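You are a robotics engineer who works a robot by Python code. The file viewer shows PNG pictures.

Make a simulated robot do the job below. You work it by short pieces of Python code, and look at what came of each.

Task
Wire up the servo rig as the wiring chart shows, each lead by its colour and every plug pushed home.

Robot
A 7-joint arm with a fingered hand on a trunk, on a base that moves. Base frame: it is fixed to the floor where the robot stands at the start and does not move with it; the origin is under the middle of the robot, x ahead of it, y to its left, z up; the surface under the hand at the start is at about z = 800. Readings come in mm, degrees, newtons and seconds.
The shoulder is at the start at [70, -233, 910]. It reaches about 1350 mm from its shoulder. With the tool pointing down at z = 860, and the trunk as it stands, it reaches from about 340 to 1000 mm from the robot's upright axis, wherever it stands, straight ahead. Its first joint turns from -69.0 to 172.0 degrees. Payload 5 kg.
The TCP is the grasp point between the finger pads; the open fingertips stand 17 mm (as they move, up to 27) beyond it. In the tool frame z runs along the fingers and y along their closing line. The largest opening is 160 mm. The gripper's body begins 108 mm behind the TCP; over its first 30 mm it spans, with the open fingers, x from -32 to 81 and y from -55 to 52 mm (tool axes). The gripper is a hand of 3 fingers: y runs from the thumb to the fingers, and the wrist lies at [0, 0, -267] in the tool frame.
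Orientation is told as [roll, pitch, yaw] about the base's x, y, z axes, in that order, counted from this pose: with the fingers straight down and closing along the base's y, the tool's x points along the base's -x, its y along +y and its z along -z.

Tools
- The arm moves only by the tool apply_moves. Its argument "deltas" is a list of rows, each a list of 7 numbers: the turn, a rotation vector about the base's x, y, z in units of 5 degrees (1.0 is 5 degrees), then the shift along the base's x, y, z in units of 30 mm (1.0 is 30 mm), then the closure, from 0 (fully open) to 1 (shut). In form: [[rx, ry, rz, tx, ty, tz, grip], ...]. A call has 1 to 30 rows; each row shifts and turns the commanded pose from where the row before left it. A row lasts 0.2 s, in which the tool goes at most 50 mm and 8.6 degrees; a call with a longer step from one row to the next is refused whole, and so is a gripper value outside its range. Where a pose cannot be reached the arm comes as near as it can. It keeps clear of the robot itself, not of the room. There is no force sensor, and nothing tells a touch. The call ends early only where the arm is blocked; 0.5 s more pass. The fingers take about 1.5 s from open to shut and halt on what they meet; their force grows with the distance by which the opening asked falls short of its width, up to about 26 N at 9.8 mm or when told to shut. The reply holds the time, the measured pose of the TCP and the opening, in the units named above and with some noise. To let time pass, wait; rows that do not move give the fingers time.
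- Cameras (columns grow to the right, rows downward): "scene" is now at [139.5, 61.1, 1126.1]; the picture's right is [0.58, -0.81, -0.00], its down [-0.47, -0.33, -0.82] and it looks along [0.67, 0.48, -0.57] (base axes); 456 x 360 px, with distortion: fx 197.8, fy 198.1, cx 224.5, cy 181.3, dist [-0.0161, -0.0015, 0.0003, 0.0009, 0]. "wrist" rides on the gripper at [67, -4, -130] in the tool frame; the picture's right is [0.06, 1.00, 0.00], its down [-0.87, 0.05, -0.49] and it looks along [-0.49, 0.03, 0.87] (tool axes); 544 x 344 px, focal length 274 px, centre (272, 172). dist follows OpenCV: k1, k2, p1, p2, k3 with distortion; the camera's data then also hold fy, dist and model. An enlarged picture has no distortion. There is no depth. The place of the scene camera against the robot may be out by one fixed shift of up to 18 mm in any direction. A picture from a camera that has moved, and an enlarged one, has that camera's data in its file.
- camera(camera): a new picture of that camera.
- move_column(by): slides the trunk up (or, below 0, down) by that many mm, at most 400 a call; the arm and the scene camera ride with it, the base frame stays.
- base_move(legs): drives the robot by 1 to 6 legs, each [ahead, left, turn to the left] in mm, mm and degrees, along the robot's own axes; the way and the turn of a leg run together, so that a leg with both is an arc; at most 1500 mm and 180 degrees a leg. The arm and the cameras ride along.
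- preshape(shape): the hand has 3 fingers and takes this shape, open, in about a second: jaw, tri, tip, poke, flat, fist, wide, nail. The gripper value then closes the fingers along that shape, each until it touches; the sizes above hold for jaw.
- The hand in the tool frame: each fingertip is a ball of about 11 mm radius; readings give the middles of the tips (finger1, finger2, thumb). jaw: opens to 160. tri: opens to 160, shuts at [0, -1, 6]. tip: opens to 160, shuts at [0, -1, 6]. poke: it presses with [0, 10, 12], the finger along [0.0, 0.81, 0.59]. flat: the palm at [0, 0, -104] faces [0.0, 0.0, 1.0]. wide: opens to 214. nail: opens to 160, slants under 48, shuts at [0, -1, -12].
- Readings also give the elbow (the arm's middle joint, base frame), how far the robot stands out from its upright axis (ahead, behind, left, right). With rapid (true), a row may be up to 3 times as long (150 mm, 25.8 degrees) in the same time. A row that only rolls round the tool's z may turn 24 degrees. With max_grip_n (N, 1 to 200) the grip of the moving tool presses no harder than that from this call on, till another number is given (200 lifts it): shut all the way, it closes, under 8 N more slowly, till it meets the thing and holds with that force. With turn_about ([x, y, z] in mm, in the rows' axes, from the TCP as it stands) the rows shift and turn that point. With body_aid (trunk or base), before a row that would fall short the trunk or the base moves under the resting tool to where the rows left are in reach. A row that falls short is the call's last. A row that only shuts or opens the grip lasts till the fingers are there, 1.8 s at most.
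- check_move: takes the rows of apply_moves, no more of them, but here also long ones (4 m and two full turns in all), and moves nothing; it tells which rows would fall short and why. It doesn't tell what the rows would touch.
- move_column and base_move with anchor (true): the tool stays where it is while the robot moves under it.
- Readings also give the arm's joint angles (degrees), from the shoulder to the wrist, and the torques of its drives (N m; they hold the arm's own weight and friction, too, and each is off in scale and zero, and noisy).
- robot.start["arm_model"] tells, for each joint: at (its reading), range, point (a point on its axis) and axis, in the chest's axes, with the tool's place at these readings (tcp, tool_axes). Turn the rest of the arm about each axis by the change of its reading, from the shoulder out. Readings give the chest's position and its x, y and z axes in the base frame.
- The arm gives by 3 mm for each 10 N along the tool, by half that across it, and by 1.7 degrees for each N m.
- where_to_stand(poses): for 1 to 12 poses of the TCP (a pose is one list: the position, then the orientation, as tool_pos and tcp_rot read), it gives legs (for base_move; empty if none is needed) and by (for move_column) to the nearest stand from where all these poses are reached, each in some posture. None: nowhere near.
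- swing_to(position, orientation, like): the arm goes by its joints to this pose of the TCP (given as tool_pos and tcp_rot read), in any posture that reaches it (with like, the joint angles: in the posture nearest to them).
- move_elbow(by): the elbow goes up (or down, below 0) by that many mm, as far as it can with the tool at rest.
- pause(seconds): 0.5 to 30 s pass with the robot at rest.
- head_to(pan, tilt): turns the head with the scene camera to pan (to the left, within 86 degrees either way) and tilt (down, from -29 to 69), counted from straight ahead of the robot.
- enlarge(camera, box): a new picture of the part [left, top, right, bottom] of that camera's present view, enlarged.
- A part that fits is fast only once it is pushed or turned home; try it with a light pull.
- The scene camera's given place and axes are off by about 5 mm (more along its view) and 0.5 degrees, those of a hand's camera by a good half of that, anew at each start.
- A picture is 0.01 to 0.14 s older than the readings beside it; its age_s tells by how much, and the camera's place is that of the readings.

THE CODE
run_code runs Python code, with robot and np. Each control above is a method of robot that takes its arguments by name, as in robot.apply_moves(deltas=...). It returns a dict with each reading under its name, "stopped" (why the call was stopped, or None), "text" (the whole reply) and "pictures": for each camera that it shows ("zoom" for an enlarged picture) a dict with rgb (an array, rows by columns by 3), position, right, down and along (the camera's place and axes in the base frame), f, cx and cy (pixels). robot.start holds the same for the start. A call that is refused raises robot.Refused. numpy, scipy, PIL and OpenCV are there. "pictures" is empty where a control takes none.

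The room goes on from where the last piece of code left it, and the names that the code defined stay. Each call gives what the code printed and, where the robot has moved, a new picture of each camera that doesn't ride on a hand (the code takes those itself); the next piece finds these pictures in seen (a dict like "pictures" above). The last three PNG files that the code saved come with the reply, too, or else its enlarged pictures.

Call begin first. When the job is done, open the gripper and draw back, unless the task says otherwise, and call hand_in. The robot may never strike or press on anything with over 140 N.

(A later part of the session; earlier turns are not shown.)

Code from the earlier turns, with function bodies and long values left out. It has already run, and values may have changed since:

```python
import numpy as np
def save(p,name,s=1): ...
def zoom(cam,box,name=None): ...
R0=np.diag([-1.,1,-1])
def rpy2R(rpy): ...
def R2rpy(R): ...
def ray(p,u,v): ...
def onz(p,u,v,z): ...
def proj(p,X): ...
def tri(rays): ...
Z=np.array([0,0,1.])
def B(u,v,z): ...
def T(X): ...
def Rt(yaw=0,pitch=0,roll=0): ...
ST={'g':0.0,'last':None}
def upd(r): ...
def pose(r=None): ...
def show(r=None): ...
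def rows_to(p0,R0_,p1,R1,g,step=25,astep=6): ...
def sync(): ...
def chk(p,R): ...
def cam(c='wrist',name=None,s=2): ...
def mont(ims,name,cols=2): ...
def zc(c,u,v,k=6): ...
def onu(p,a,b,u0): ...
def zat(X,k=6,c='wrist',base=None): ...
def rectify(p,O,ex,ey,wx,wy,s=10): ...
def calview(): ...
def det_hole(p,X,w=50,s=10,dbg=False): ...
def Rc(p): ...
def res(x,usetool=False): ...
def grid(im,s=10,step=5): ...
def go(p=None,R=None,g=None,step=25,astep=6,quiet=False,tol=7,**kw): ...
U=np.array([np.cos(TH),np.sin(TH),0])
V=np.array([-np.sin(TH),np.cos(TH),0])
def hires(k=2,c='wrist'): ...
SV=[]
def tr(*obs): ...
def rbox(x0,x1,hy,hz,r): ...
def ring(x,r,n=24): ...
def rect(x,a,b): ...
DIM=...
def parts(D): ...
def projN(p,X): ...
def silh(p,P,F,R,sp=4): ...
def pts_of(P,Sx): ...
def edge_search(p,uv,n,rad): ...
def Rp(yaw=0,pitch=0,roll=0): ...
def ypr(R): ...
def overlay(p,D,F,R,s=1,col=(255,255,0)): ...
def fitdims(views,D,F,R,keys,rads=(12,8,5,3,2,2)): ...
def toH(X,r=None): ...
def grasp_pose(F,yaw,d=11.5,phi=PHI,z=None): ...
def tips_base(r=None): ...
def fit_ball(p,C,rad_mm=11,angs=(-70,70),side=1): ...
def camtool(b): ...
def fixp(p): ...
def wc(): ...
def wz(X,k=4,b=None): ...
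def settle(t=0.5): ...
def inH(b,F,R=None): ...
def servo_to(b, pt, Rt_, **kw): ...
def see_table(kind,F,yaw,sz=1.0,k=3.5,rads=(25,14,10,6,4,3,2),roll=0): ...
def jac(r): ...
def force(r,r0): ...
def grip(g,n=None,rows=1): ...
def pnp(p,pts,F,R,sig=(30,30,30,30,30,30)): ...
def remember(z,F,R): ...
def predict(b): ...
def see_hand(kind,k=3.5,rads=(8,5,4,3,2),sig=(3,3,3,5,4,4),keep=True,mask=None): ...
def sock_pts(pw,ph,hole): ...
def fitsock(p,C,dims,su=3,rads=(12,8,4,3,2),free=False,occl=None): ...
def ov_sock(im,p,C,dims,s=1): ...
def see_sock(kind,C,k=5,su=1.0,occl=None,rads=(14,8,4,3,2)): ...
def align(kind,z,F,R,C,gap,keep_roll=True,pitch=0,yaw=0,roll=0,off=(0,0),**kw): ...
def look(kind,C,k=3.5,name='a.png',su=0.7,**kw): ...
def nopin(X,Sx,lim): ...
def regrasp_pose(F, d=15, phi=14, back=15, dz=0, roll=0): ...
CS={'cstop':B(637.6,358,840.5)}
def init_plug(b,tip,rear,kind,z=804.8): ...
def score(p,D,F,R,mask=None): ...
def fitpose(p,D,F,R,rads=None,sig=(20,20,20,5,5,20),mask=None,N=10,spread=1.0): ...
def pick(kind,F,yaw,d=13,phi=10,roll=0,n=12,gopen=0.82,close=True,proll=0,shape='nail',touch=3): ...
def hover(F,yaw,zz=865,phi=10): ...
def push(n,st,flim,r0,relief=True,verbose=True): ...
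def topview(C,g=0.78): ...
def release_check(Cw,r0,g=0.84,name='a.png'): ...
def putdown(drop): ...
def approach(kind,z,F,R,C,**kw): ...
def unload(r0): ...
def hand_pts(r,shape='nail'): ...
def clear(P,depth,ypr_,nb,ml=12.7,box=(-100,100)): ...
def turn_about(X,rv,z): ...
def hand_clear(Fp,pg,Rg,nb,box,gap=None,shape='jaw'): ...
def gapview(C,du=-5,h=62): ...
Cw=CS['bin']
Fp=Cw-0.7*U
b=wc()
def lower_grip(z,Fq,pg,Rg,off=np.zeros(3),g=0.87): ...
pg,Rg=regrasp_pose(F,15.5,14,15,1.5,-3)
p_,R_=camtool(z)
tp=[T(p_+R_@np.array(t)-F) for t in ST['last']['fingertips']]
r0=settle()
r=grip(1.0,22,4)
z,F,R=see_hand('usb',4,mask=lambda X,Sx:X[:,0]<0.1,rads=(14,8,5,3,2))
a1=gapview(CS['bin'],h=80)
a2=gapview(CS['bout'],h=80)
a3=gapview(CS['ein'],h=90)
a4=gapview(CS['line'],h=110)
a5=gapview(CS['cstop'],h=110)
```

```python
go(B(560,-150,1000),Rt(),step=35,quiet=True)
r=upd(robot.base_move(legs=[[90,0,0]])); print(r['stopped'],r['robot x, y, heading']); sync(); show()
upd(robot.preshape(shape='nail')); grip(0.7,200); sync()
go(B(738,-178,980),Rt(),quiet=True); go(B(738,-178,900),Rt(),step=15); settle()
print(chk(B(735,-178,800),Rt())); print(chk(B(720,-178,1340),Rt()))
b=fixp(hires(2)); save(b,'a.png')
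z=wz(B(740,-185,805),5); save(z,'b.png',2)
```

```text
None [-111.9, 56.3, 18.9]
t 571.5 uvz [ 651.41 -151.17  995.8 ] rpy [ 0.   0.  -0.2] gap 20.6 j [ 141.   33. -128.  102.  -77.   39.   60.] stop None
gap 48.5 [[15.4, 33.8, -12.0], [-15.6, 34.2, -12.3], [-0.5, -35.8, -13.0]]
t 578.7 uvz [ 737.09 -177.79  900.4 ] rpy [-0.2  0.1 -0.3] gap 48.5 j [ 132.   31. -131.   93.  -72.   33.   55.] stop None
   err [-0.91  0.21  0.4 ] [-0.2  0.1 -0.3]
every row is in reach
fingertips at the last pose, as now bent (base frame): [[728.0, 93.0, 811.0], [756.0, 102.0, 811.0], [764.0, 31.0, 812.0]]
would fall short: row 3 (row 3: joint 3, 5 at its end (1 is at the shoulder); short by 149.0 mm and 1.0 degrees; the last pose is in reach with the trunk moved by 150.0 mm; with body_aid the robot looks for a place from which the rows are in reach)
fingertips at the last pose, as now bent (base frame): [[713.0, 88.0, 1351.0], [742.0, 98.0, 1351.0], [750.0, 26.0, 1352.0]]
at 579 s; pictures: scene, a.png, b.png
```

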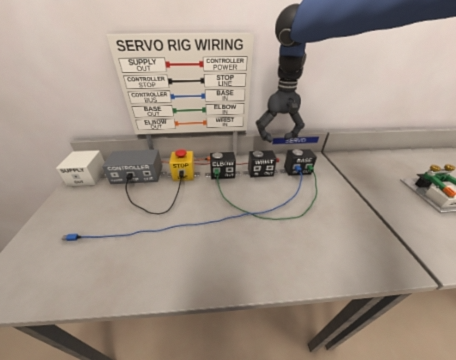

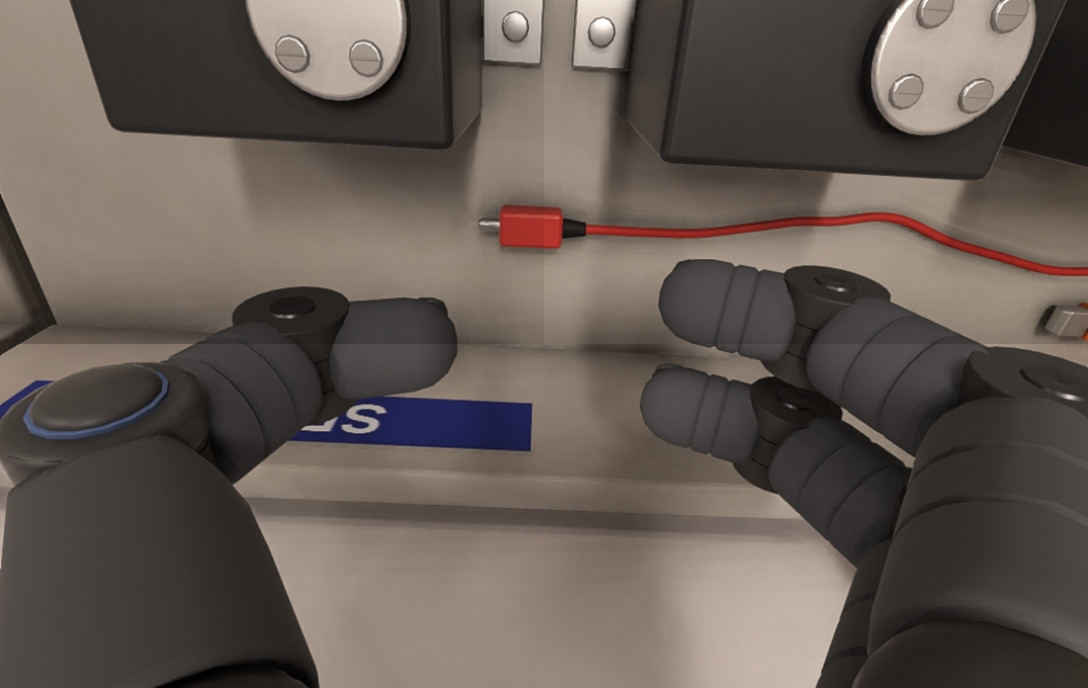

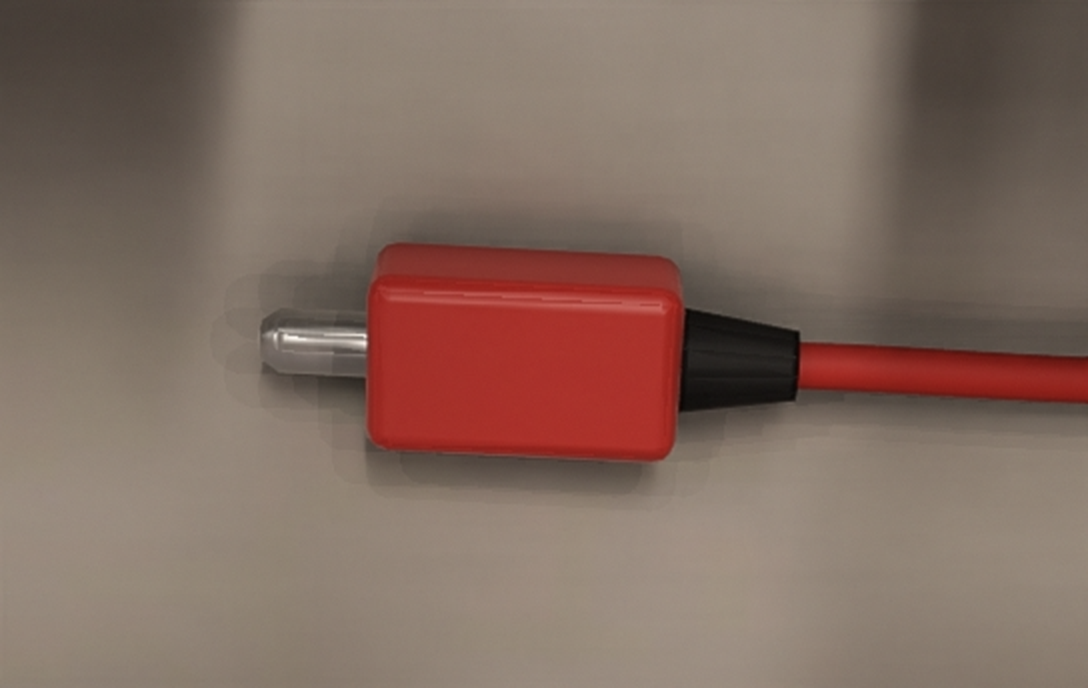

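```python
DIM['barrel'].update(ml=9.4,mr=2.75,ch=1.8)
F,yaw=init_plug(z,(130,171),(400,183),'barrel')
D,F,R,sh=fitdims([z],DIM['barrel'],F,Rp(yaw),['ml','mr','ch'],rads=(8,5,3,2,2)); print({k:round(D[k],2) for k in ('ml','mr','ch')},T(F+sh[0]),ypr(R))
DIM['barrel']=D
z,F,R=see_table('barrel',F+sh[0],yaw,k=4,rads=(8,4,3,2)); o1=overlay(z,D,F,R)
def len_pose(F,R,kind,h,pitch=0):
    ml=DIM[kind]['ml'];a=R[:,0].copy();a[2]=0;a/=np.linalg.norm(a)
    c=F+a*((ml+11)+(-26-6))/2; Rg=Rt(ypr(R)[0]+90,pitch); c[2]=F[2]-6.4+11.5+h
    return c-(Rg@R0)@np.array([0,-0.7,12.]),Rg
pg,Rg=len_pose(F,R,'barrel',30); print(T(pg))
ST['g']=0.72
servo_to(z,pg,Rg,step=10); r0=settle()
z,F,R=see_table('barrel',F,yaw,k=3,rads=(14,8,4,3,2))
s=zat(F+60*Z,5,'scene'); mont([o1,overlay(z,D,F,R),s],'a.png',2)
```

```text
len 45.61111281877355 yaw -89.14824168907684
{'ml': np.float64(9.33), 'mr': np.float64(2.75), 'ch': np.float64(2.38)} [ 741.22 -199.48  804.85] [-89.54  -0.09  -0.8 ]
plug [ 741.25 -199.47  804.72] [-89.66  -0.47  -0.58] q 0.95 inH [  4.14 -20.93 -95.96] [-89.51  -0.31  -0.6 ]
[ 741.22 -192.94  827.82]
t 581.3 uvz [ 741.03 -193.36  826.5 ] rpy [0.  0.1 0.4] gap 42.6 j [ 127.   33. -133.   94.  -68.   29.   56.] stop None
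   err [-1.05 -0.68 -0.7 ] [-0.16  0.08 -0.09]
plug [ 741.27 -199.28  804.3 ] [-89.36  -0.08  -0.1 ] q 0.9 inH [ -0.34  -5.89 -21.15] [-89.78   0.02   0.04]
at 582 s; pictures: scene, a.png
```

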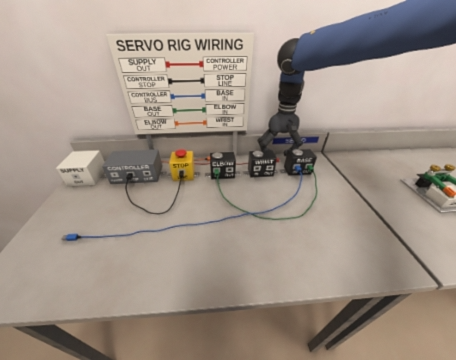

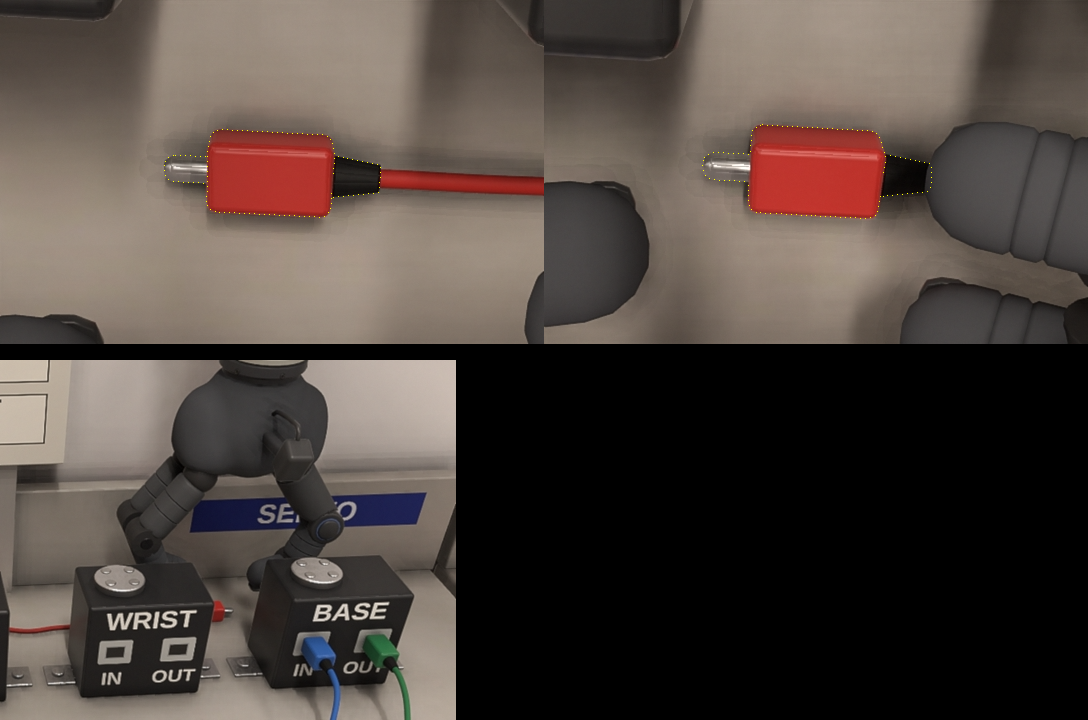

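```python
pg,Rg=len_pose(F,R,'barrel',7); servo_to(z,pg,Rg,step=5,quiet=True); r0=settle()
z,F,R=see_table('barrel',F,yaw,k=3,rads=(14,8,4,3,2))
pg,Rg=len_pose(F,R,'barrel',3); servo_to(z,pg,Rg,step=5,quiet=True)
for i in range(8):
    go(ST['p']-1.2*Z,quiet=True,tol=12);r=settle();f_=force(r,r0);print('  F',f_)
    if f_[2]>3: break
z,F,R=see_table('barrel',F,yaw,k=3,rads=(14,8,4,3,2)); remember(z,F,R); o1=overlay(z,D,F,R)
r=grip(1.0,6,6)
z,F,R=see_hand('barrel',3,rads=(20,14,8,5,3,2),sig=(4,4,2,10,4,6)); o2=overlay(z,D,F,R)
go(ST['p']+12*Z,step=3,quiet=True); r=settle(1); print(r['finger_gap'],r['fingertips'])
z,F,R=see_hand('barrel',3,rads=(20,14,8,5,3,2),sig=(4,4,2,10,4,6)); o3=overlay(z,D,F,R)
mont([o1,o2,o3],'a.png',2)
```

```text
plug [ 740.38 -198.87  805.49] [-89.55  -0.09  -0.5 ] q 0.93 inH [ 0.12 -7.38 -0.72] [-90.44  -0.04  -0.76]
  F [-0.04  0.18 -0.91]
  F [ 0.15 -0.08  1.04]
  F [0.65 0.91 3.26]
plug [ 741.37 -198.26  804.18] [-89.54   0.14  -0.38] q 0.94 inH [ 0.03 -6.14  6.01] [-89.86  -0.13  -0.1 ]
gap 24.1 [[15.0, 25.7, -11.7], [-14.7, 11.6, -12.2], [-0.6, -28.8, -14.2]]
plug [ 739.61 -201.86  804.98] [-91.23   0.09  -1.47] q 0.89 inH [-1.68 -8.81  6.6 ] [-91.69  -0.02  -1.27]
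14.9 [[15.0, 24.9, -10.7], [-14.7, 6.2, -12.5], [0.1, -25.0, -13.5]]
plug [ 738.9  -201.16  812.94] [-92.75   5.32  -3.31] q 0.78 inH [-2.3  -7.56  2.65] [-93.06   5.29  -3.03]
at 591 s; pictures: scene, a.png
```

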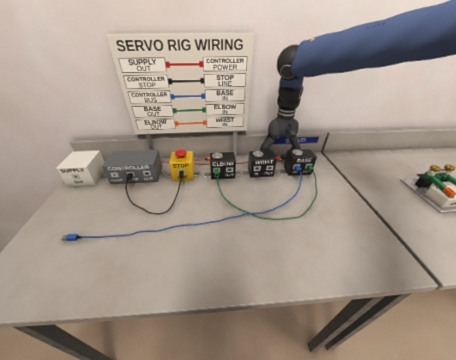

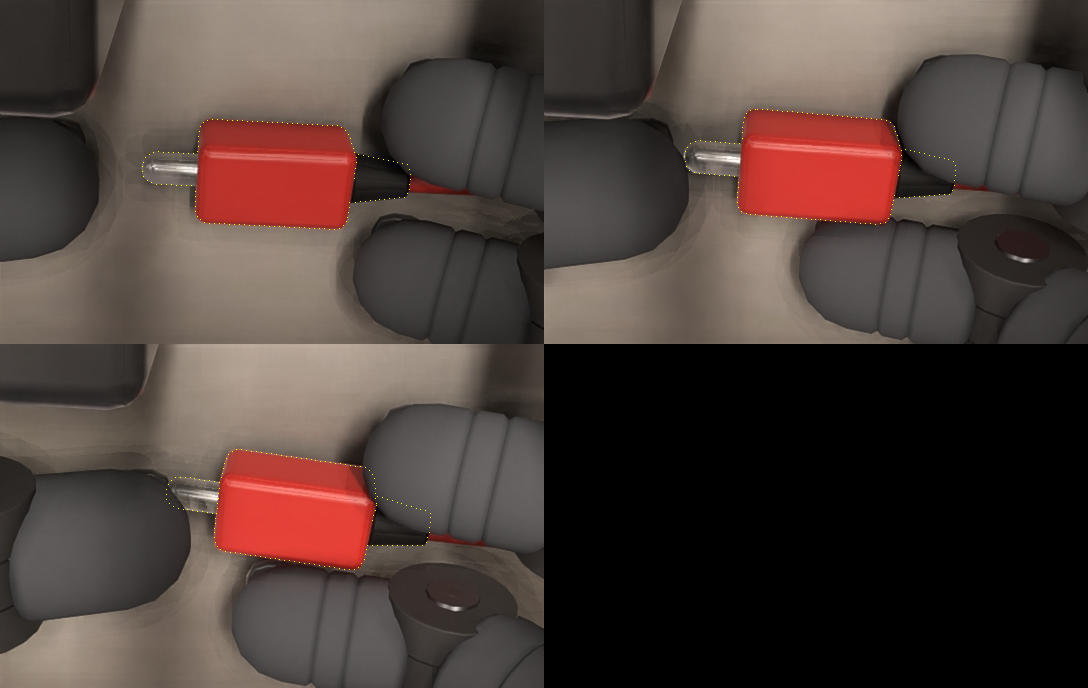

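```python
print('WRIST back corners',T(onz(b,665,161,877)),T(onz(b,985,178,877)),'foot',T(onz(b,628,122,798.5)))
print('BASE back corners',T(onz(b,450,149,877)),T(onz(b,112,129,877)),'foot',T(onz(b,481,106,798.5)))
print('brackets',T(onz(b,485,60,800)),T(onz(b,541,62,800)),T(onz(b,572,67,800)),T(onz(b,628,69,800)))
print('backboard foot',T(onz(b,540,349,798.5)),T(onz(b,100,327,798.5)),'top',T(onu(b,540,478,802)),T(onz(b,540,478,900)),T(onz(b,540,500,900)))
go(ST['p']+B(-6,0,-5),step=2,quiet=True); r=settle(); print(force(r,r0),T(camtool(wc())[0]))
go(ST['p']-3*Z,step=2,quiet=True); r=settle(); print(force(r,r0))
grip(0.73); go(ST['p']+25*Z,step=6,quiet=True); settle()
z,F,R=see_table('barrel',B(734,-201,804.6),-92,k=3,rads=(25,14,8,4,3,2)); mont([overlay(z,D,F,R,2)],'a.png',1)
```

```text
WRIST back corners [ 698.24 -150.82  877.  ] [697.45 -63.01 877.  ] foot [ 698.57 -150.45  798.5 ]
BASE back corners [ 698.62 -208.51  877.  ] [ 698.91 -296.98  877.  ] foot [ 696.21 -208.34  798.5 ]
brackets [ 680.13 -206.74  800.  ] [ 679.54 -185.88  800.  ] [ 680.52 -174.19  800.  ] [ 679.93 -153.17  800.  ]
backboard foot [ 803.85 -179.3   798.5 ] [ 804.57 -389.75  798.5 ] top [ 802.   -178.58  889.6 ] [ 792.24 -179.03  900.  ] [ 801.72 -178.5   900.  ]
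[ 0.38  0.14 -0.64] [ 734.95 -193.24  804.65]
[0.45 1.18 2.42]
gap 42.6 [[14.7, 33.1, -11.3], [-14.6, 31.7, -12.0], [-0.5, -33.7, -12.6]]
plug [ 732.29 -201.03  805.32] [-92.06  -0.12  -0.72] q 0.9 inH [ -1.72  -6.85 -21.3 ] [-92.48  -0.17  -0.36]
at 597 s; pictures: scene, a.png
```

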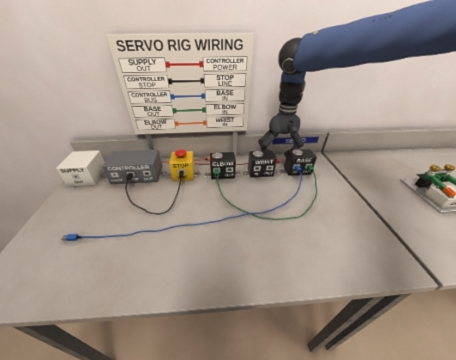

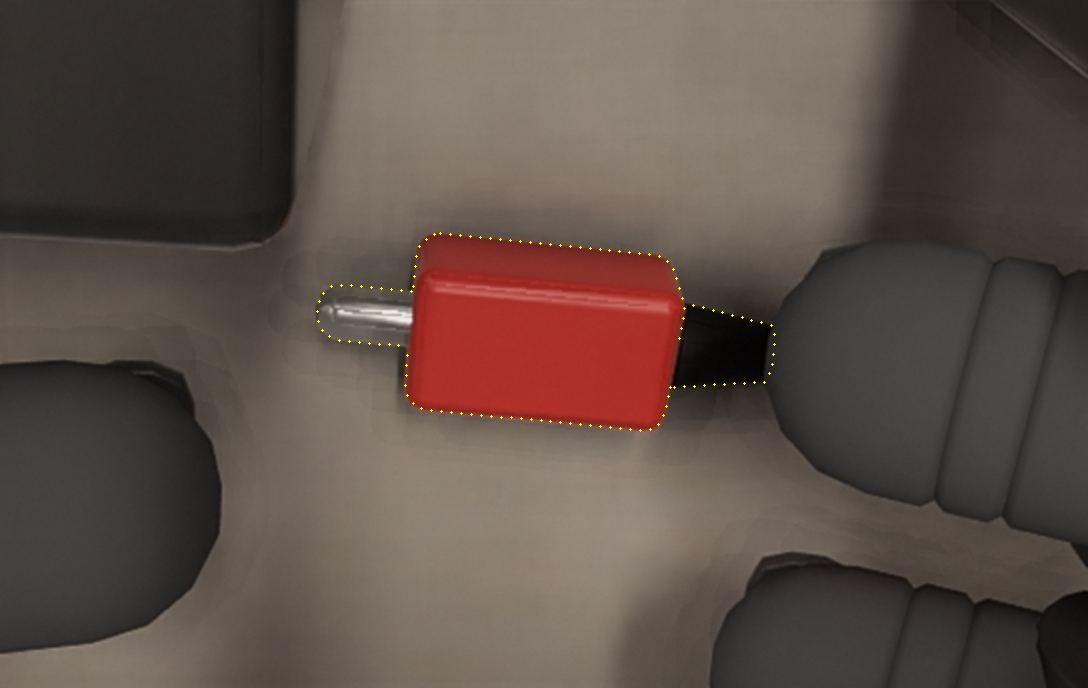

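```python
print('wall',T(onz(SV[0],1000,187,0)),T(onz(SV[0],1080,193,0)))
grip(0.92); b=wc()
Rg=Rt(0,-3); ball=B(732.8+7.5+10.5+3,-185,F[2]-6.4+11.5+1.0)
pg=ball-(Rg@R0)@np.array([-15,17,12.]); print(T(pg))
servo_to(b,pg+25*Z,Rg,step=8,quiet=True); r0=settle(); b=wc()
servo_to(b,pg+8*Z,Rg,step=5,quiet=True); r=settle(); print(force(r,r0)); 
z,F,R=see_table('barrel',F,-92,k=3,rads=(25,14,8,4,3,2)); o1=overlay(z,D,F,R)
go(ST['p']+(F[2]+6.1-T(camtool(z)[0]+(Rg@R0)@np.array([-15,17,12.]))[2])*Z,step=3,quiet=True); r=settle(); print(force(r,r0),T(camtool(wc())[0]))
mont([o1,zat(F+60*Z,5,'scene')],'a.png')
```

```text
wall [ 826.17 1364.94    0.  ] [ 827.07 1533.27    0.  ]
gap 13.8 [[14.9, 15.2, -12.6], [-14.5, 15.4, -11.6], [-0.2, -18.8, -13.9]]
[ 769.41 -202.    800.22]
[-0.15 -0.07 -0.45]
plug [ 733.46 -200.85  805.42] [-92.33  -0.19  -0.39] q 0.98 inH [-38.28  -0.06  -0.48] [-92.09  -0.35  -3.47]
[0.01 0.09 0.26] [ 770.96 -202.51  800.74]
at 604 s; pictures: scene, a.png
```

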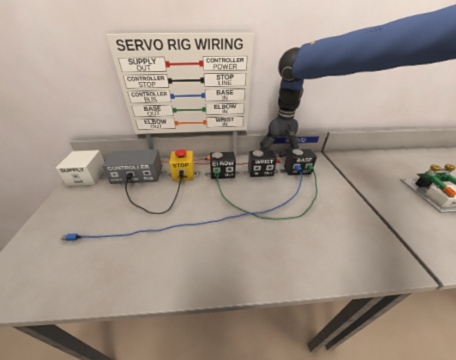

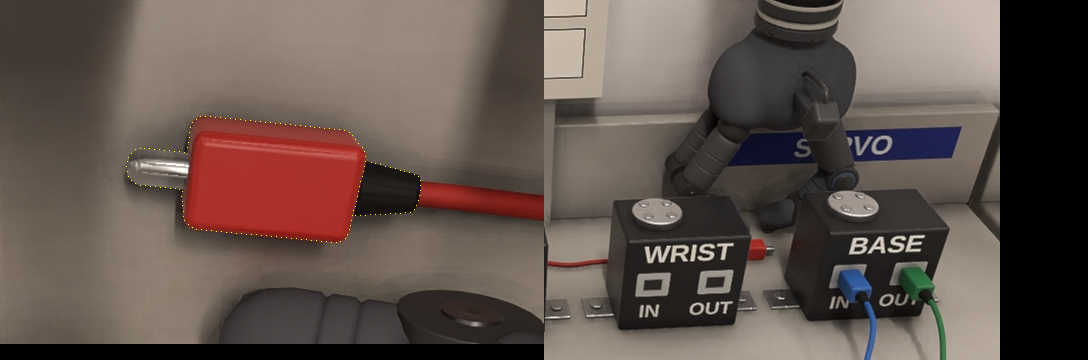

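```python
go(ST['p']-14*U,step=2,quiet=True); r=settle(); print(force(r,r0))
z,F,R=see_table('barrel',F-9.5*U,-95,k=3,rads=(30,20,14,8,4,3,2)); o1=overlay(z,D,F,R)
go(ST['p']-8*U,step=2,quiet=True); r=settle(); print(force(r,r0))
go(ST['p']+3*U,step=2,quiet=True); r=settle()
z,F,R=see_table('barrel',F-8*U,ypr(R)[0],k=3,rads=(30,20,14,8,4,3,2)); o2=overlay(z,D,F,R)
mont([o1,o2],'a.png')
```

```text
[-0.42  0.02  2.13]
plug [ 723.14 -200.49  805.7 ] [-90.83  -0.15  -0.31] q 0.97 inH [-32.36   0.58   7.78] [-90.75  -0.35  -3.41]
[ 0.37 -0.3   1.31]
plug [ 714.63 -201.77  805.65] [-94.84  -0.32  -0.3 ] q 0.92 inH [-35.76   0.55   7.64] [-94.69  -0.6   -3.51]
at 609 s; pictures: scene, a.png
```

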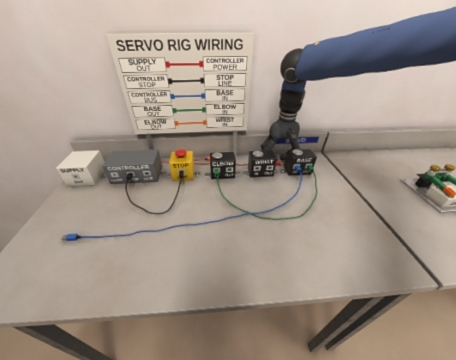

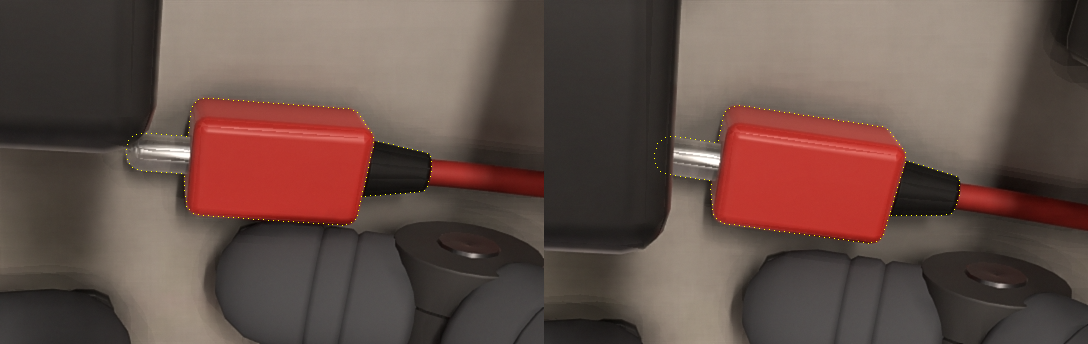

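```python
Fr=F.copy(); yawr=ypr(R)[0]
go(ST['p']+B(0,0,20),step=5,quiet=True); go(ST['p']+B(-5,0,90),step=15,quiet=True)
BOX={'base':((638.5,698.5),(-297,-208.4),(798,877)),'wrist':((638.5,698.5),(-150.6,-62),(798,877)),'elbow':((638.5,698),(-3,85.5),(798,877)),'stop':((638.5,711),(147,222),(798,882)),'btn':((656,694),(165,203),(882,901)),
     'ctl':((638,734.5),(276,445),(798,878)),'sup':((637,748),(496,598),(798,878)),'back':((803,816),(-900,610),(798,890)),'post1':((790,803),(-26,-11),(798,920)),'post2':((790,803),(313,328),(798,920)),'chart':((784,803),(-66,366),(912,1300)),'wall':((826,900),(-900,900),(0,2000)),
     'br1':((658,680),(-208,-186),(798,804)),'br2':((658,680),(-174,-151),(798,804))}
def room(pg,Rg,gap,shape='nail',lim=25):
    r={'fingertips':[[15,gap/2+10.5,-12 if shape=='nail' else 6],[-15,gap/2+10.5,-12 if shape=='nail' else 6],[0,-gap/2-11.5,-13 if shape=='nail' else 5]]}
    P=hand_pts(r,shape); g_=np.array(np.meshgrid(np.linspace(-35,35,8),np.linspace(-57,57,12),np.linspace(104,170,6))).reshape(3,-1).T
    c_=np.array(np.meshgrid(np.linspace(-85,-35,8),np.linspace(-22,12,5),np.linspace(108,170,6))).reshape(3,-1).T
    an=np.linspace(0,2*np.pi,24); w_=np.vstack([np.c_[45*np.cos(an),45*np.sin(an),np.full(24,h)] for h in np.linspace(170,330,8)])
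    Q=(np.vstack([P,g_,c_,w_])@(Rg@R0).T+pg)@Rp(); out={}
    for n,bx in BOX.items():
        bx=np.array(bx,float); d=np.abs(Q-bx.mean(1))-(bx[:,1]-bx[:,0])/2; m=(np.linalg.norm(np.maximum(d,0),axis=1)+np.minimum(d.max(1),0)).min()
        if m<lim: out[n]=round(float(m),1)
    return out
for phi in (6,10):
  for gap in (22,25):
    pg,Rg=grasp_pose(Fr,yawr,13,phi); pg[2]=798.5; print(phi,gap,T(pg),room(pg,Rg,gap))
print(chk(pg+100*Z,Rg)); print(chk(pg,Rg))
```

```text
6 22 [ 716.05 -175.74  798.5 ] {'base': 16.1, 'wrist': 10.9, 'back': 7.4, 'br1': 2.2, 'br2': -0.2}
6 25 [ 716.05 -175.74  798.5 ] {'base': 16.1, 'wrist': 10.9, 'back': 5.9, 'br1': 2.2, 'br2': -0.7}
10 22 [ 715.42 -177.01  798.5 ] {'base': 9.4, 'wrist': 14.7, 'back': 6.4, 'br1': 0.7, 'br2': 1.0}
10 25 [ 715.42 -177.01  798.5 ] {'base': 9.4, 'wrist': 14.8, 'back': 4.9, 'br1': 0.6, 'br2': 0.3}
every row is in reach
fingertips at the last pose, as now bent (base frame): [[743.0, 80.0, 910.0], [755.0, 53.0, 910.0], [717.0, 52.0, 911.0]]
every row is in reach
fingertips at the last pose, as now bent (base frame): [[743.0, 80.0, 810.0], [755.0, 53.0, 810.0], [717.0, 52.0, 811.0]]
at 612 s; pictures: scene
```

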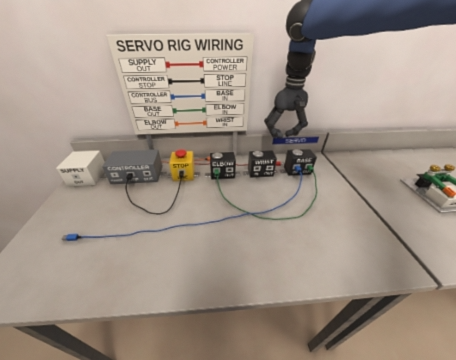

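```python
pg,Rg=grasp_pose(Fr,yawr,13,9); pg[2]=915
go(pg,Rg,g=0.85,astep=6); settle()
z,F,R=see_table('barrel',Fr,yawr,k=4,rads=(25,14,8,4,3,2)); 
for h in (70,40):
    pg,Rg=grasp_pose(F,ypr(R)[0],13,9); pg[2]=F[2]-6.4+h
    servo_to(z,pg,Rg,step=6,quiet=True); r=settle()
    if h==70: r0=r
    print(force(r,r0),r['finger_gap'])
    z,F,R=see_table('barrel',F,yawr,k=3.5,rads=(25,14,8,4,3,2))
b=fixp(hires(2)); save(b,'a.png'); save(zat(F+60*Z,5,'scene'),'b.png',2)
```

```text
t 615.8 uvz [ 714.64 -176.46  913.9 ] rpy [ -0.4  -0.2 -86.1] gap 22.4 j [ 132.   33. -128.   95.  -75.   33.  141.] stop None
   err [-0.94  0.23 -1.1 ] [-0.23  0.38 -0.26]
plug [ 714.67 -202.02  804.7 ] [-94.4    0.6    2.44] q 0.91 inH [  25.02   -1.39 -109.92] [-8.35  0.85  2.71]
[ 0.  0. -0.] 22.4
plug [ 714.8  -201.13  804.15] [-94.49   0.23   0.23] q 0.91 inH [ 25.21  -3.77 -63.89] [-9.42  0.02  0.37]
[ 0.56  0.05 -0.73] 22.4
plug [ 715.29 -201.59  806.51] [-94.57   0.79  -0.54] q 0.92 inH [ 25.34  -1.42 -32.04] [-9.01  0.56 -0.84]
at 621 s; pictures: scene, a.png, b.png
```

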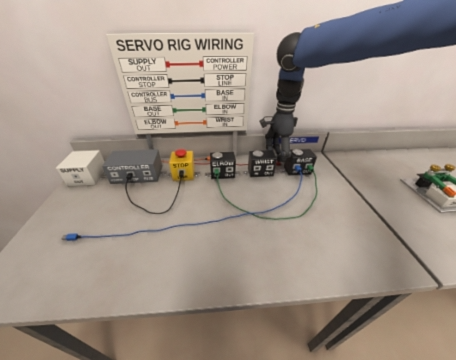

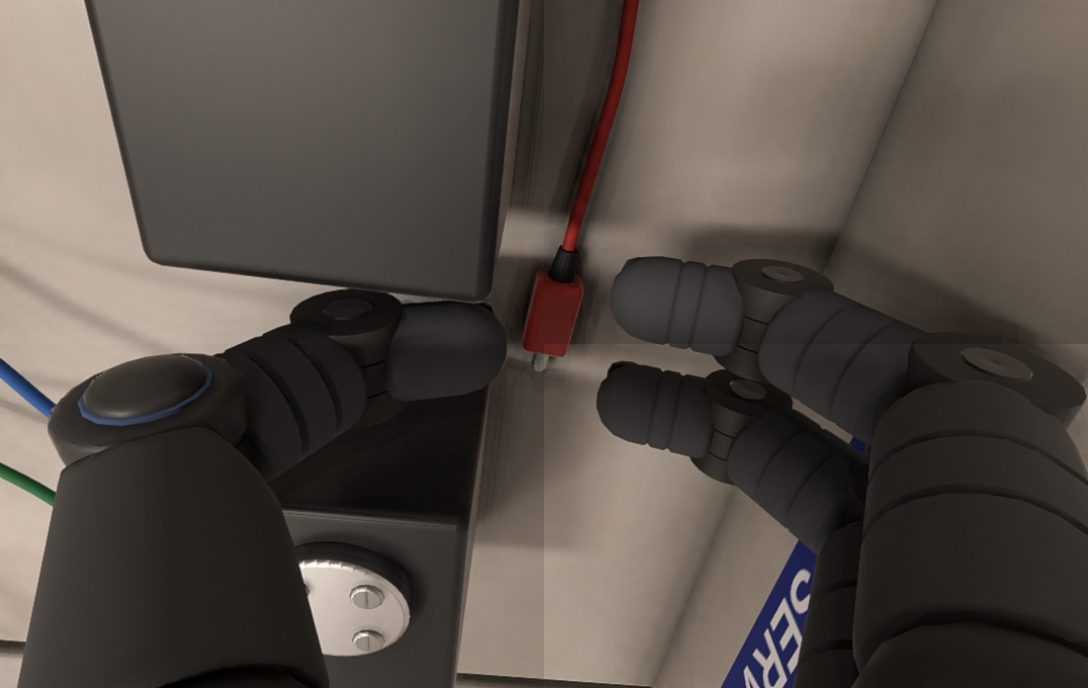

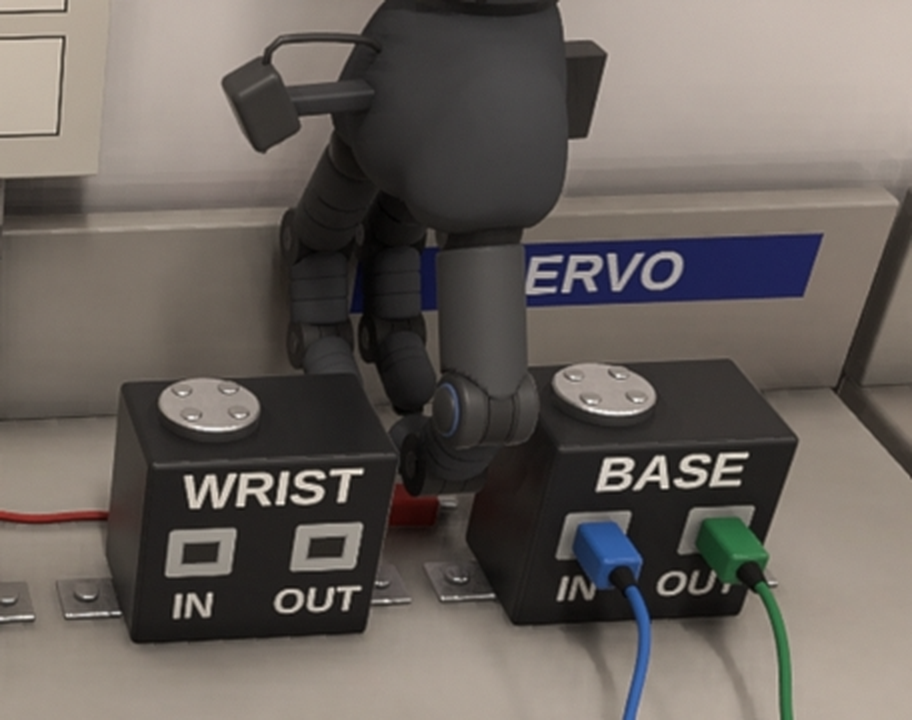

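```python
z,F,R=pick('barrel',F,ypr(R)[0],phi=9,d=13.5,gopen=0.845)
go(ST['p']+20*Z,step=4,quiet=True); r=settle(1); print(r['finger_gap'],r['fingertips'])
z,F,R=see_hand('barrel',3.5,rads=(14,8,5,3,2),sig=(3,3,2,10,6,6)); mont([overlay(z,DIM['barrel'],F,R,2)],'b.png',1)
```

```text
plug [ 715.29 -201.64  806.4 ] [-94.56   0.78  -0.74] q 0.93 inH [ 25.39  -1.43 -32.15] [-9.    0.56 -1.05]
plug [ 714.83 -201.2   805.46] [-94.41   0.93  -0.5 ] q 0.91 inH [ 24.47  -2.5  -19.47] [-8.99  1.17 -0.3 ]
plug [ 714.64 -201.23  805.95] [-94.77   0.17  -0.32] q 0.88 inH [25.25 -4.15 -0.77] [-9.21  0.4  -0.54]
  F [ 0.21 -0.08 -0.24]
  F [ 0.24 -0.45 -0.05]
  F [ 0.23 -0.34  0.33]
  F [ 0.08 -0.72  0.92]
  F [ 0.55 -1.64  4.65]
plug [ 715.18 -200.99  806.1 ] [-94.69   0.23  -0.27] q 0.9 inH [25.81 -2.65  6.77] [-8.85  0.12 -0.28]
gap 8.8 [[14.9, 9.9, -11.4], [-14.7, 14.3, -11.8], [-0.7, -19.7, -14.0]]
[ 1.99 -0.4   3.72]
plug [ 715.9  -201.91  805.16] [-86.84  -0.28  -1.51] q 0.75 inH [26.35 -2.21  7.55] [-1.   -0.6  -1.64]
6.6 [[14.7, 9.9, -11.8], [-14.7, 14.3, -11.8], [0.2, -17.1, -13.8]]
plug [ 713.73 -202.52  824.08] [-89.49  -0.48  -6.04] q 0.65 inH [26.73 -2.09  7.66] [-3.59 -0.66 -6.08]
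at 634 s; pictures: scene, a.png, b.png
```

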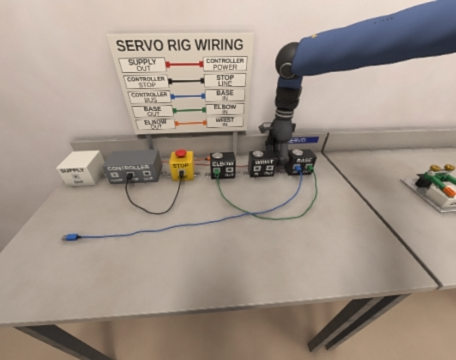

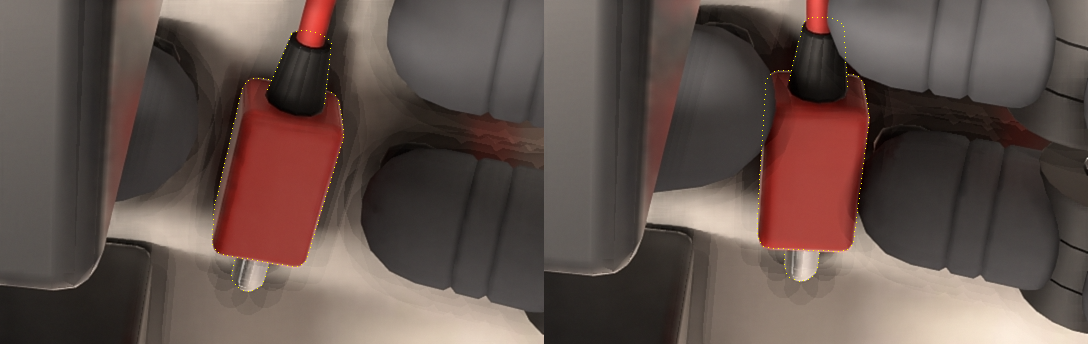

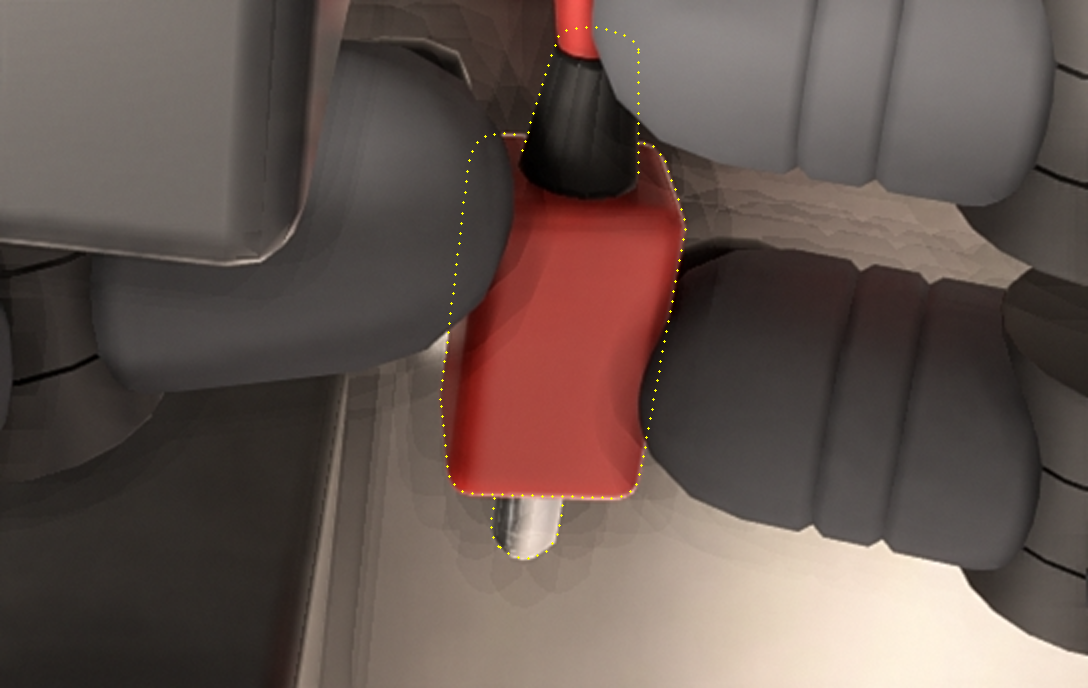

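```python
go(ST['p']+90*Z,step=8,quiet=True); go(ST['p']+B(18,0,60),step=10,quiet=True); r=settle(); print(r['finger_gap'],r['fingertips'])
z,F,R=see_hand('barrel',3.5,rads=(14,8,5,3,2),sig=(3,3,2,10,6,6)); o1=overlay(z,DIM['barrel'],F,R)
go(ST['p']+B(0,0,110),step=12); r=settle(); print(r['finger_gap'],r['fingertips'])
z,F,R=see_hand('barrel',3.5,rads=(14,8,5,3,2),sig=(3,3,2,10,6,6)); o2=overlay(z,DIM['barrel'],F,R)
mont([o1,o2],'a.png'); save(zat(B(740,-50,920),2.2,'scene'),'b.png',2)
```

```text
6.6 [[14.7, 9.9, -11.8], [-14.7, 14.3, -11.8], [0.2, -17.1, -13.8]]
plug [ 733.9  -202.33  973.77] [-89.43   0.01  -6.  ] q 0.66 inH [27.17 -2.11  7.14] [-3.61 -0.23 -6.01]
t 641.1 uvz [ 733.49 -176.26 1078.  ] rpy [  0.1   0.3 -85.9] gap 6.6 j [ 144.   23. -138.   83.  -78.   50.  130.] stop None
   err [-0.23 -0.34  0.38] [ 0.04  0.03 -0.08]
6.6 [[14.7, 9.9, -11.8], [-14.7, 14.3, -11.8], [0.2, -17.1, -13.8]]
plug [ 733.25 -202.01 1083.74] [-89.66   0.07  -5.88] q 0.64 inH [27.11 -2.16  7.17] [-3.78 -0.21 -6.03]
at 642 s; pictures: scene, a.png, b.png
```

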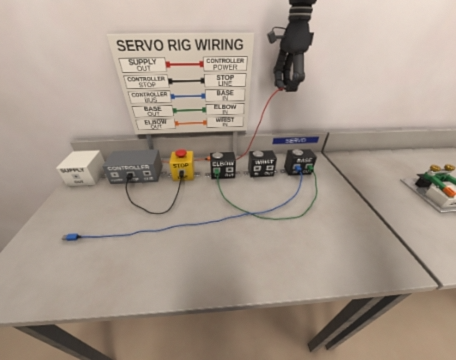

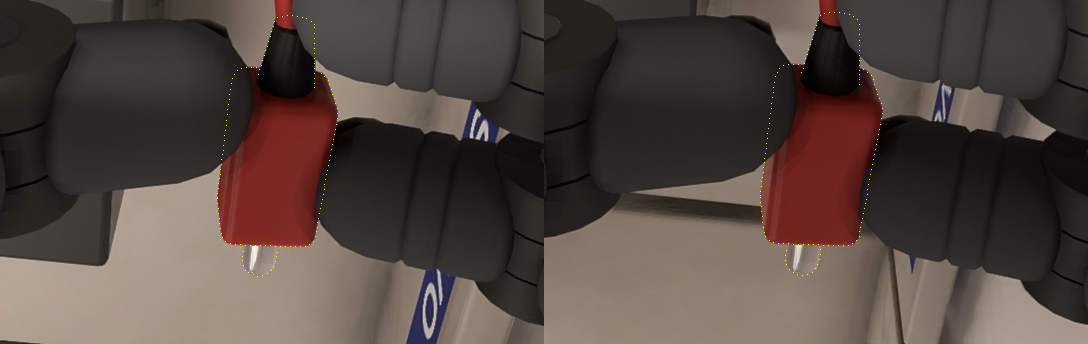

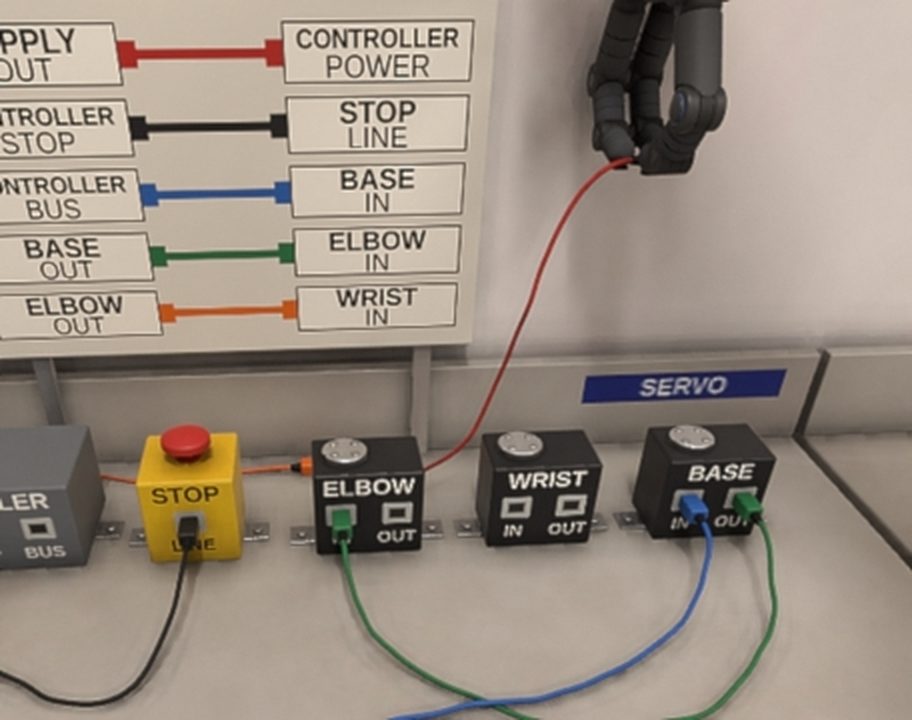

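```python
r=upd(robot.move_column(by=110)); r=settle(1); show(); print(r['fingertips']); s1=zat(B(740,-80,950),2.2,'scene')
r=upd(robot.move_column(by=120)); robot.head_to(pan=-12,tilt=32); r=settle(2); show(); print(r['fingertips']); s2=zat(B(740,-100,1080),1.8,'scene')
sync(); mont([s1,s2],'a.png')
```

```text
t 644.8 uvz [ 733.46 -175.41 1187.4 ] rpy [  0.    0.2 -85.9] gap 6.6 j [ 144.   23. -138.   83.  -77.   50.  131.] stop None
[[14.7, 9.9, -11.8], [-14.7, 14.3, -11.8], [0.2, -17.1, -13.8]]
t 650.2 uvz [ 733.3  -175.56 1307.8 ] rpy [  0.1   0.3 -85.9] gap 6.6 j [ 144.   23. -138.   83.  -77.   50.  131.] stop None
[[14.7, 9.9, -11.8], [-14.7, 14.3, -11.8], [0.2, -17.1, -13.8]]
at 651 s; pictures: scene, a.png
```

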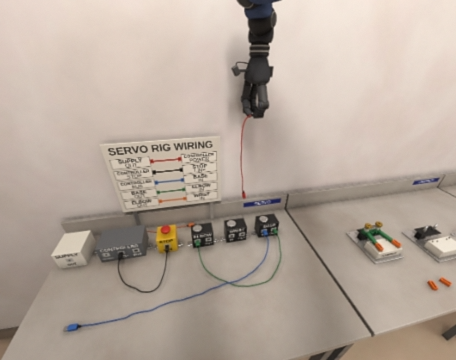

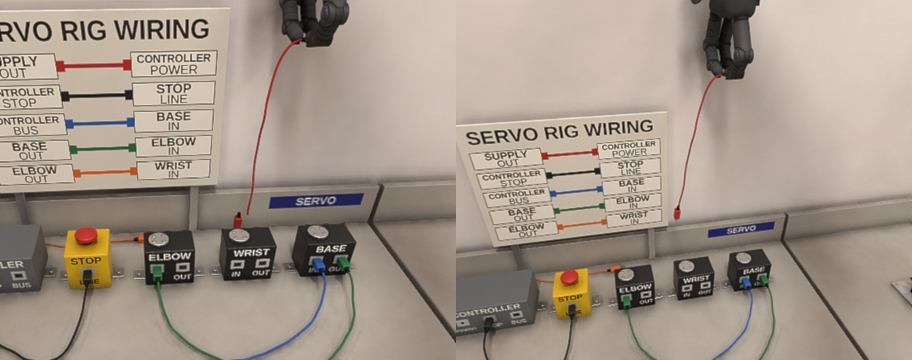

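```python
go(B(560,-150,1308),step=12,quiet=True)
r=upd(robot.base_move(legs=[[-170,0,0],[0,330,0]])); print(r['stopped'],T(list(r['robot x, y, heading'][:2])+[0])); sync(); show()
robot.head_to(pan=0,tilt=45)
Rg=Rt(-86)
print(chk(B(300,470,1200),Rg)); print(chk(B(300,150,800),Rg))
```

```text
None [-260.39  416.09    0.  ]
t 661.9 uvz [ 388.22  181.66 1306.4 ] rpy [ -0.1   0.2 -86. ] gap 6.6 j [ 153.   34. -129.  110.  -77.   47.  149.] stop None
would fall short: row 2 (row 2: joint 5, 7 at its end (1 is at the shoulder); short by 125.0 mm and 0.0 degrees; another posture of the arm reaches the last pose; with body_aid the robot looks for a place from which the rows are in reach)
fingertips at the last pose, as now bent (base frame): [[138.0, 559.0, 1212.0], [154.0, 533.0, 1212.0], [119.0, 535.0, 1214.0]]
every row is in reach
fingertips at the last pose, as now bent (base frame): [[240.0, 255.0, 812.0], [256.0, 230.0, 812.0], [221.0, 231.0, 814.0]]
at 663 s; pictures: scene
```

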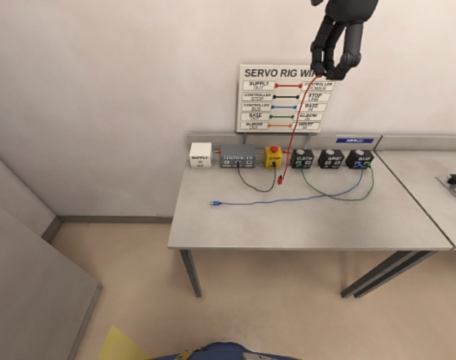

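```python
r=upd(robot.base_move(legs=[[0,180,0]])); print(r['stopped'],T(list(r['robot x, y, heading'][:2])+[0])); sync(); show()
robot.head_to(pan=-15,tilt=48)
Rg=Rt(-80)
path=[B(310,465,1200),B(310,455,1165),B(310,400,1125),B(310,320,1060),B(310,240,970),B(310,190,890),B(310,165,820)]
rows=[];p0,R0_=ST['p'],ST['R']
for p in path: rows+=rows_to(p0,R0_,p,Rg,1.0,200,30); p0,R0_=p,Rg
print(robot.check_move(deltas=rows)['text'])
```

```text
None [-259.31  592.98    0.  ]
t 669.1 uvz [ 387.31  360.49 1306.2 ] rpy [ -0.1   0.2 -86. ] gap 6.6 j [ 153.   34. -129.  110.  -77.   47.  149.] stop None
every row is in reach
fingertips at the last pose, as now bent (base frame): [[242.0, 273.0, 832.0], [261.0, 249.0, 832.0], [226.0, 247.0, 834.0]]
at 670 s; pictures: scene
```

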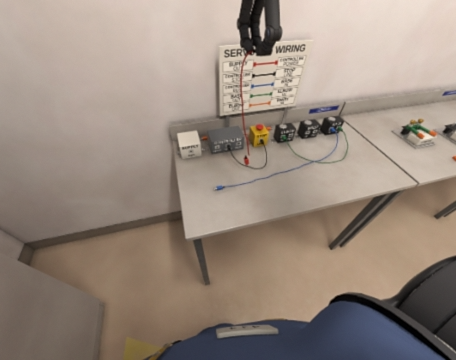

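```python
print(T(onz(seen['scene'],219,187,805)),T(onz(seen['scene'],186,239,799)),T(onz(seen['scene'],415,186,799)))
Rg=Rt(-86)
go(B(298,450,1200),Rg,step=8); settle(3)
s=zat(B(298,500,900),2.2,'scene'); b=wc(); mont([s,b],'a.png')
```

```text
[416.15 452.1  805.  ] [218.96 619.89 799.  ] [ 206.28 -379.25  799.  ]
t 678.7 uvz [ 298.74  450.02 1198.4 ] rpy [ -0.1   0.3 -86. ] gap 6.0 j [ 136.   38. -106.  127.  -80.   36.  173.] stop None
   err [ 0.74  0.02 -1.6 ] [0.29 0.12 0.  ]
at 682 s; pictures: scene, a.png
```

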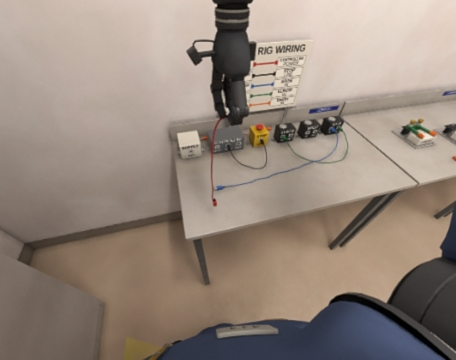

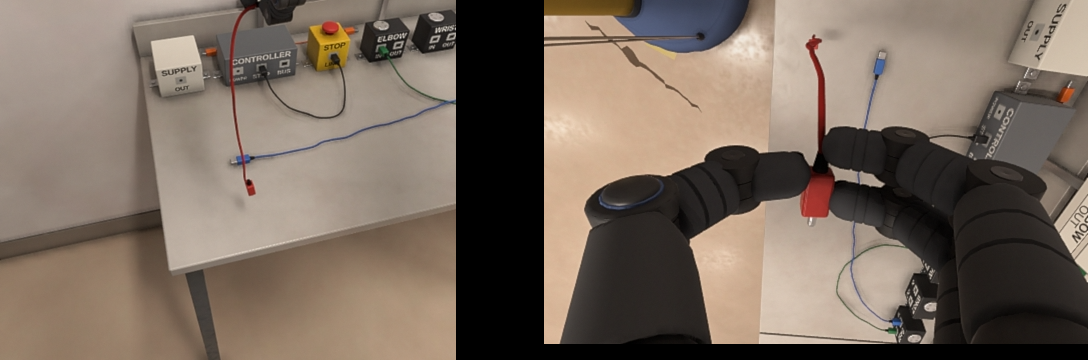

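```python
X,e=tri([ray(s,251,189),ray(b,813-544,42)]); print(T(X),e)
h=T(X)[2]-799-20; print('drop',h)
z0=1200-h
Rg=Rt(-82)
go(B(302,440,z0-5),Rg,step=6,quiet=True)
L=z0-806
for dv,dz in [(40,22),(100,65),(160,125),(215,200),(255,280),(280,L-22)]:
    go(B(302,450-dv,z0-dz),step=9,quiet=True)
r=settle(1); show()
s=zat(B(298,350,800),2.2,'scene'); save(s,'a.png',2)
```

```text
[285.35 476.51 881.63] [9.519402793188675, 9.519402793188743]
drop 62.63158673946293
t 702.1 uvz [300.63 171.57 827.8 ] rpy [ -0.1  -0.2 -82.1] gap 5.7 j [ 114.   66. -129.  126.  -71.   -3.  138.] stop None
at 702 s; pictures: scene, a.png
```

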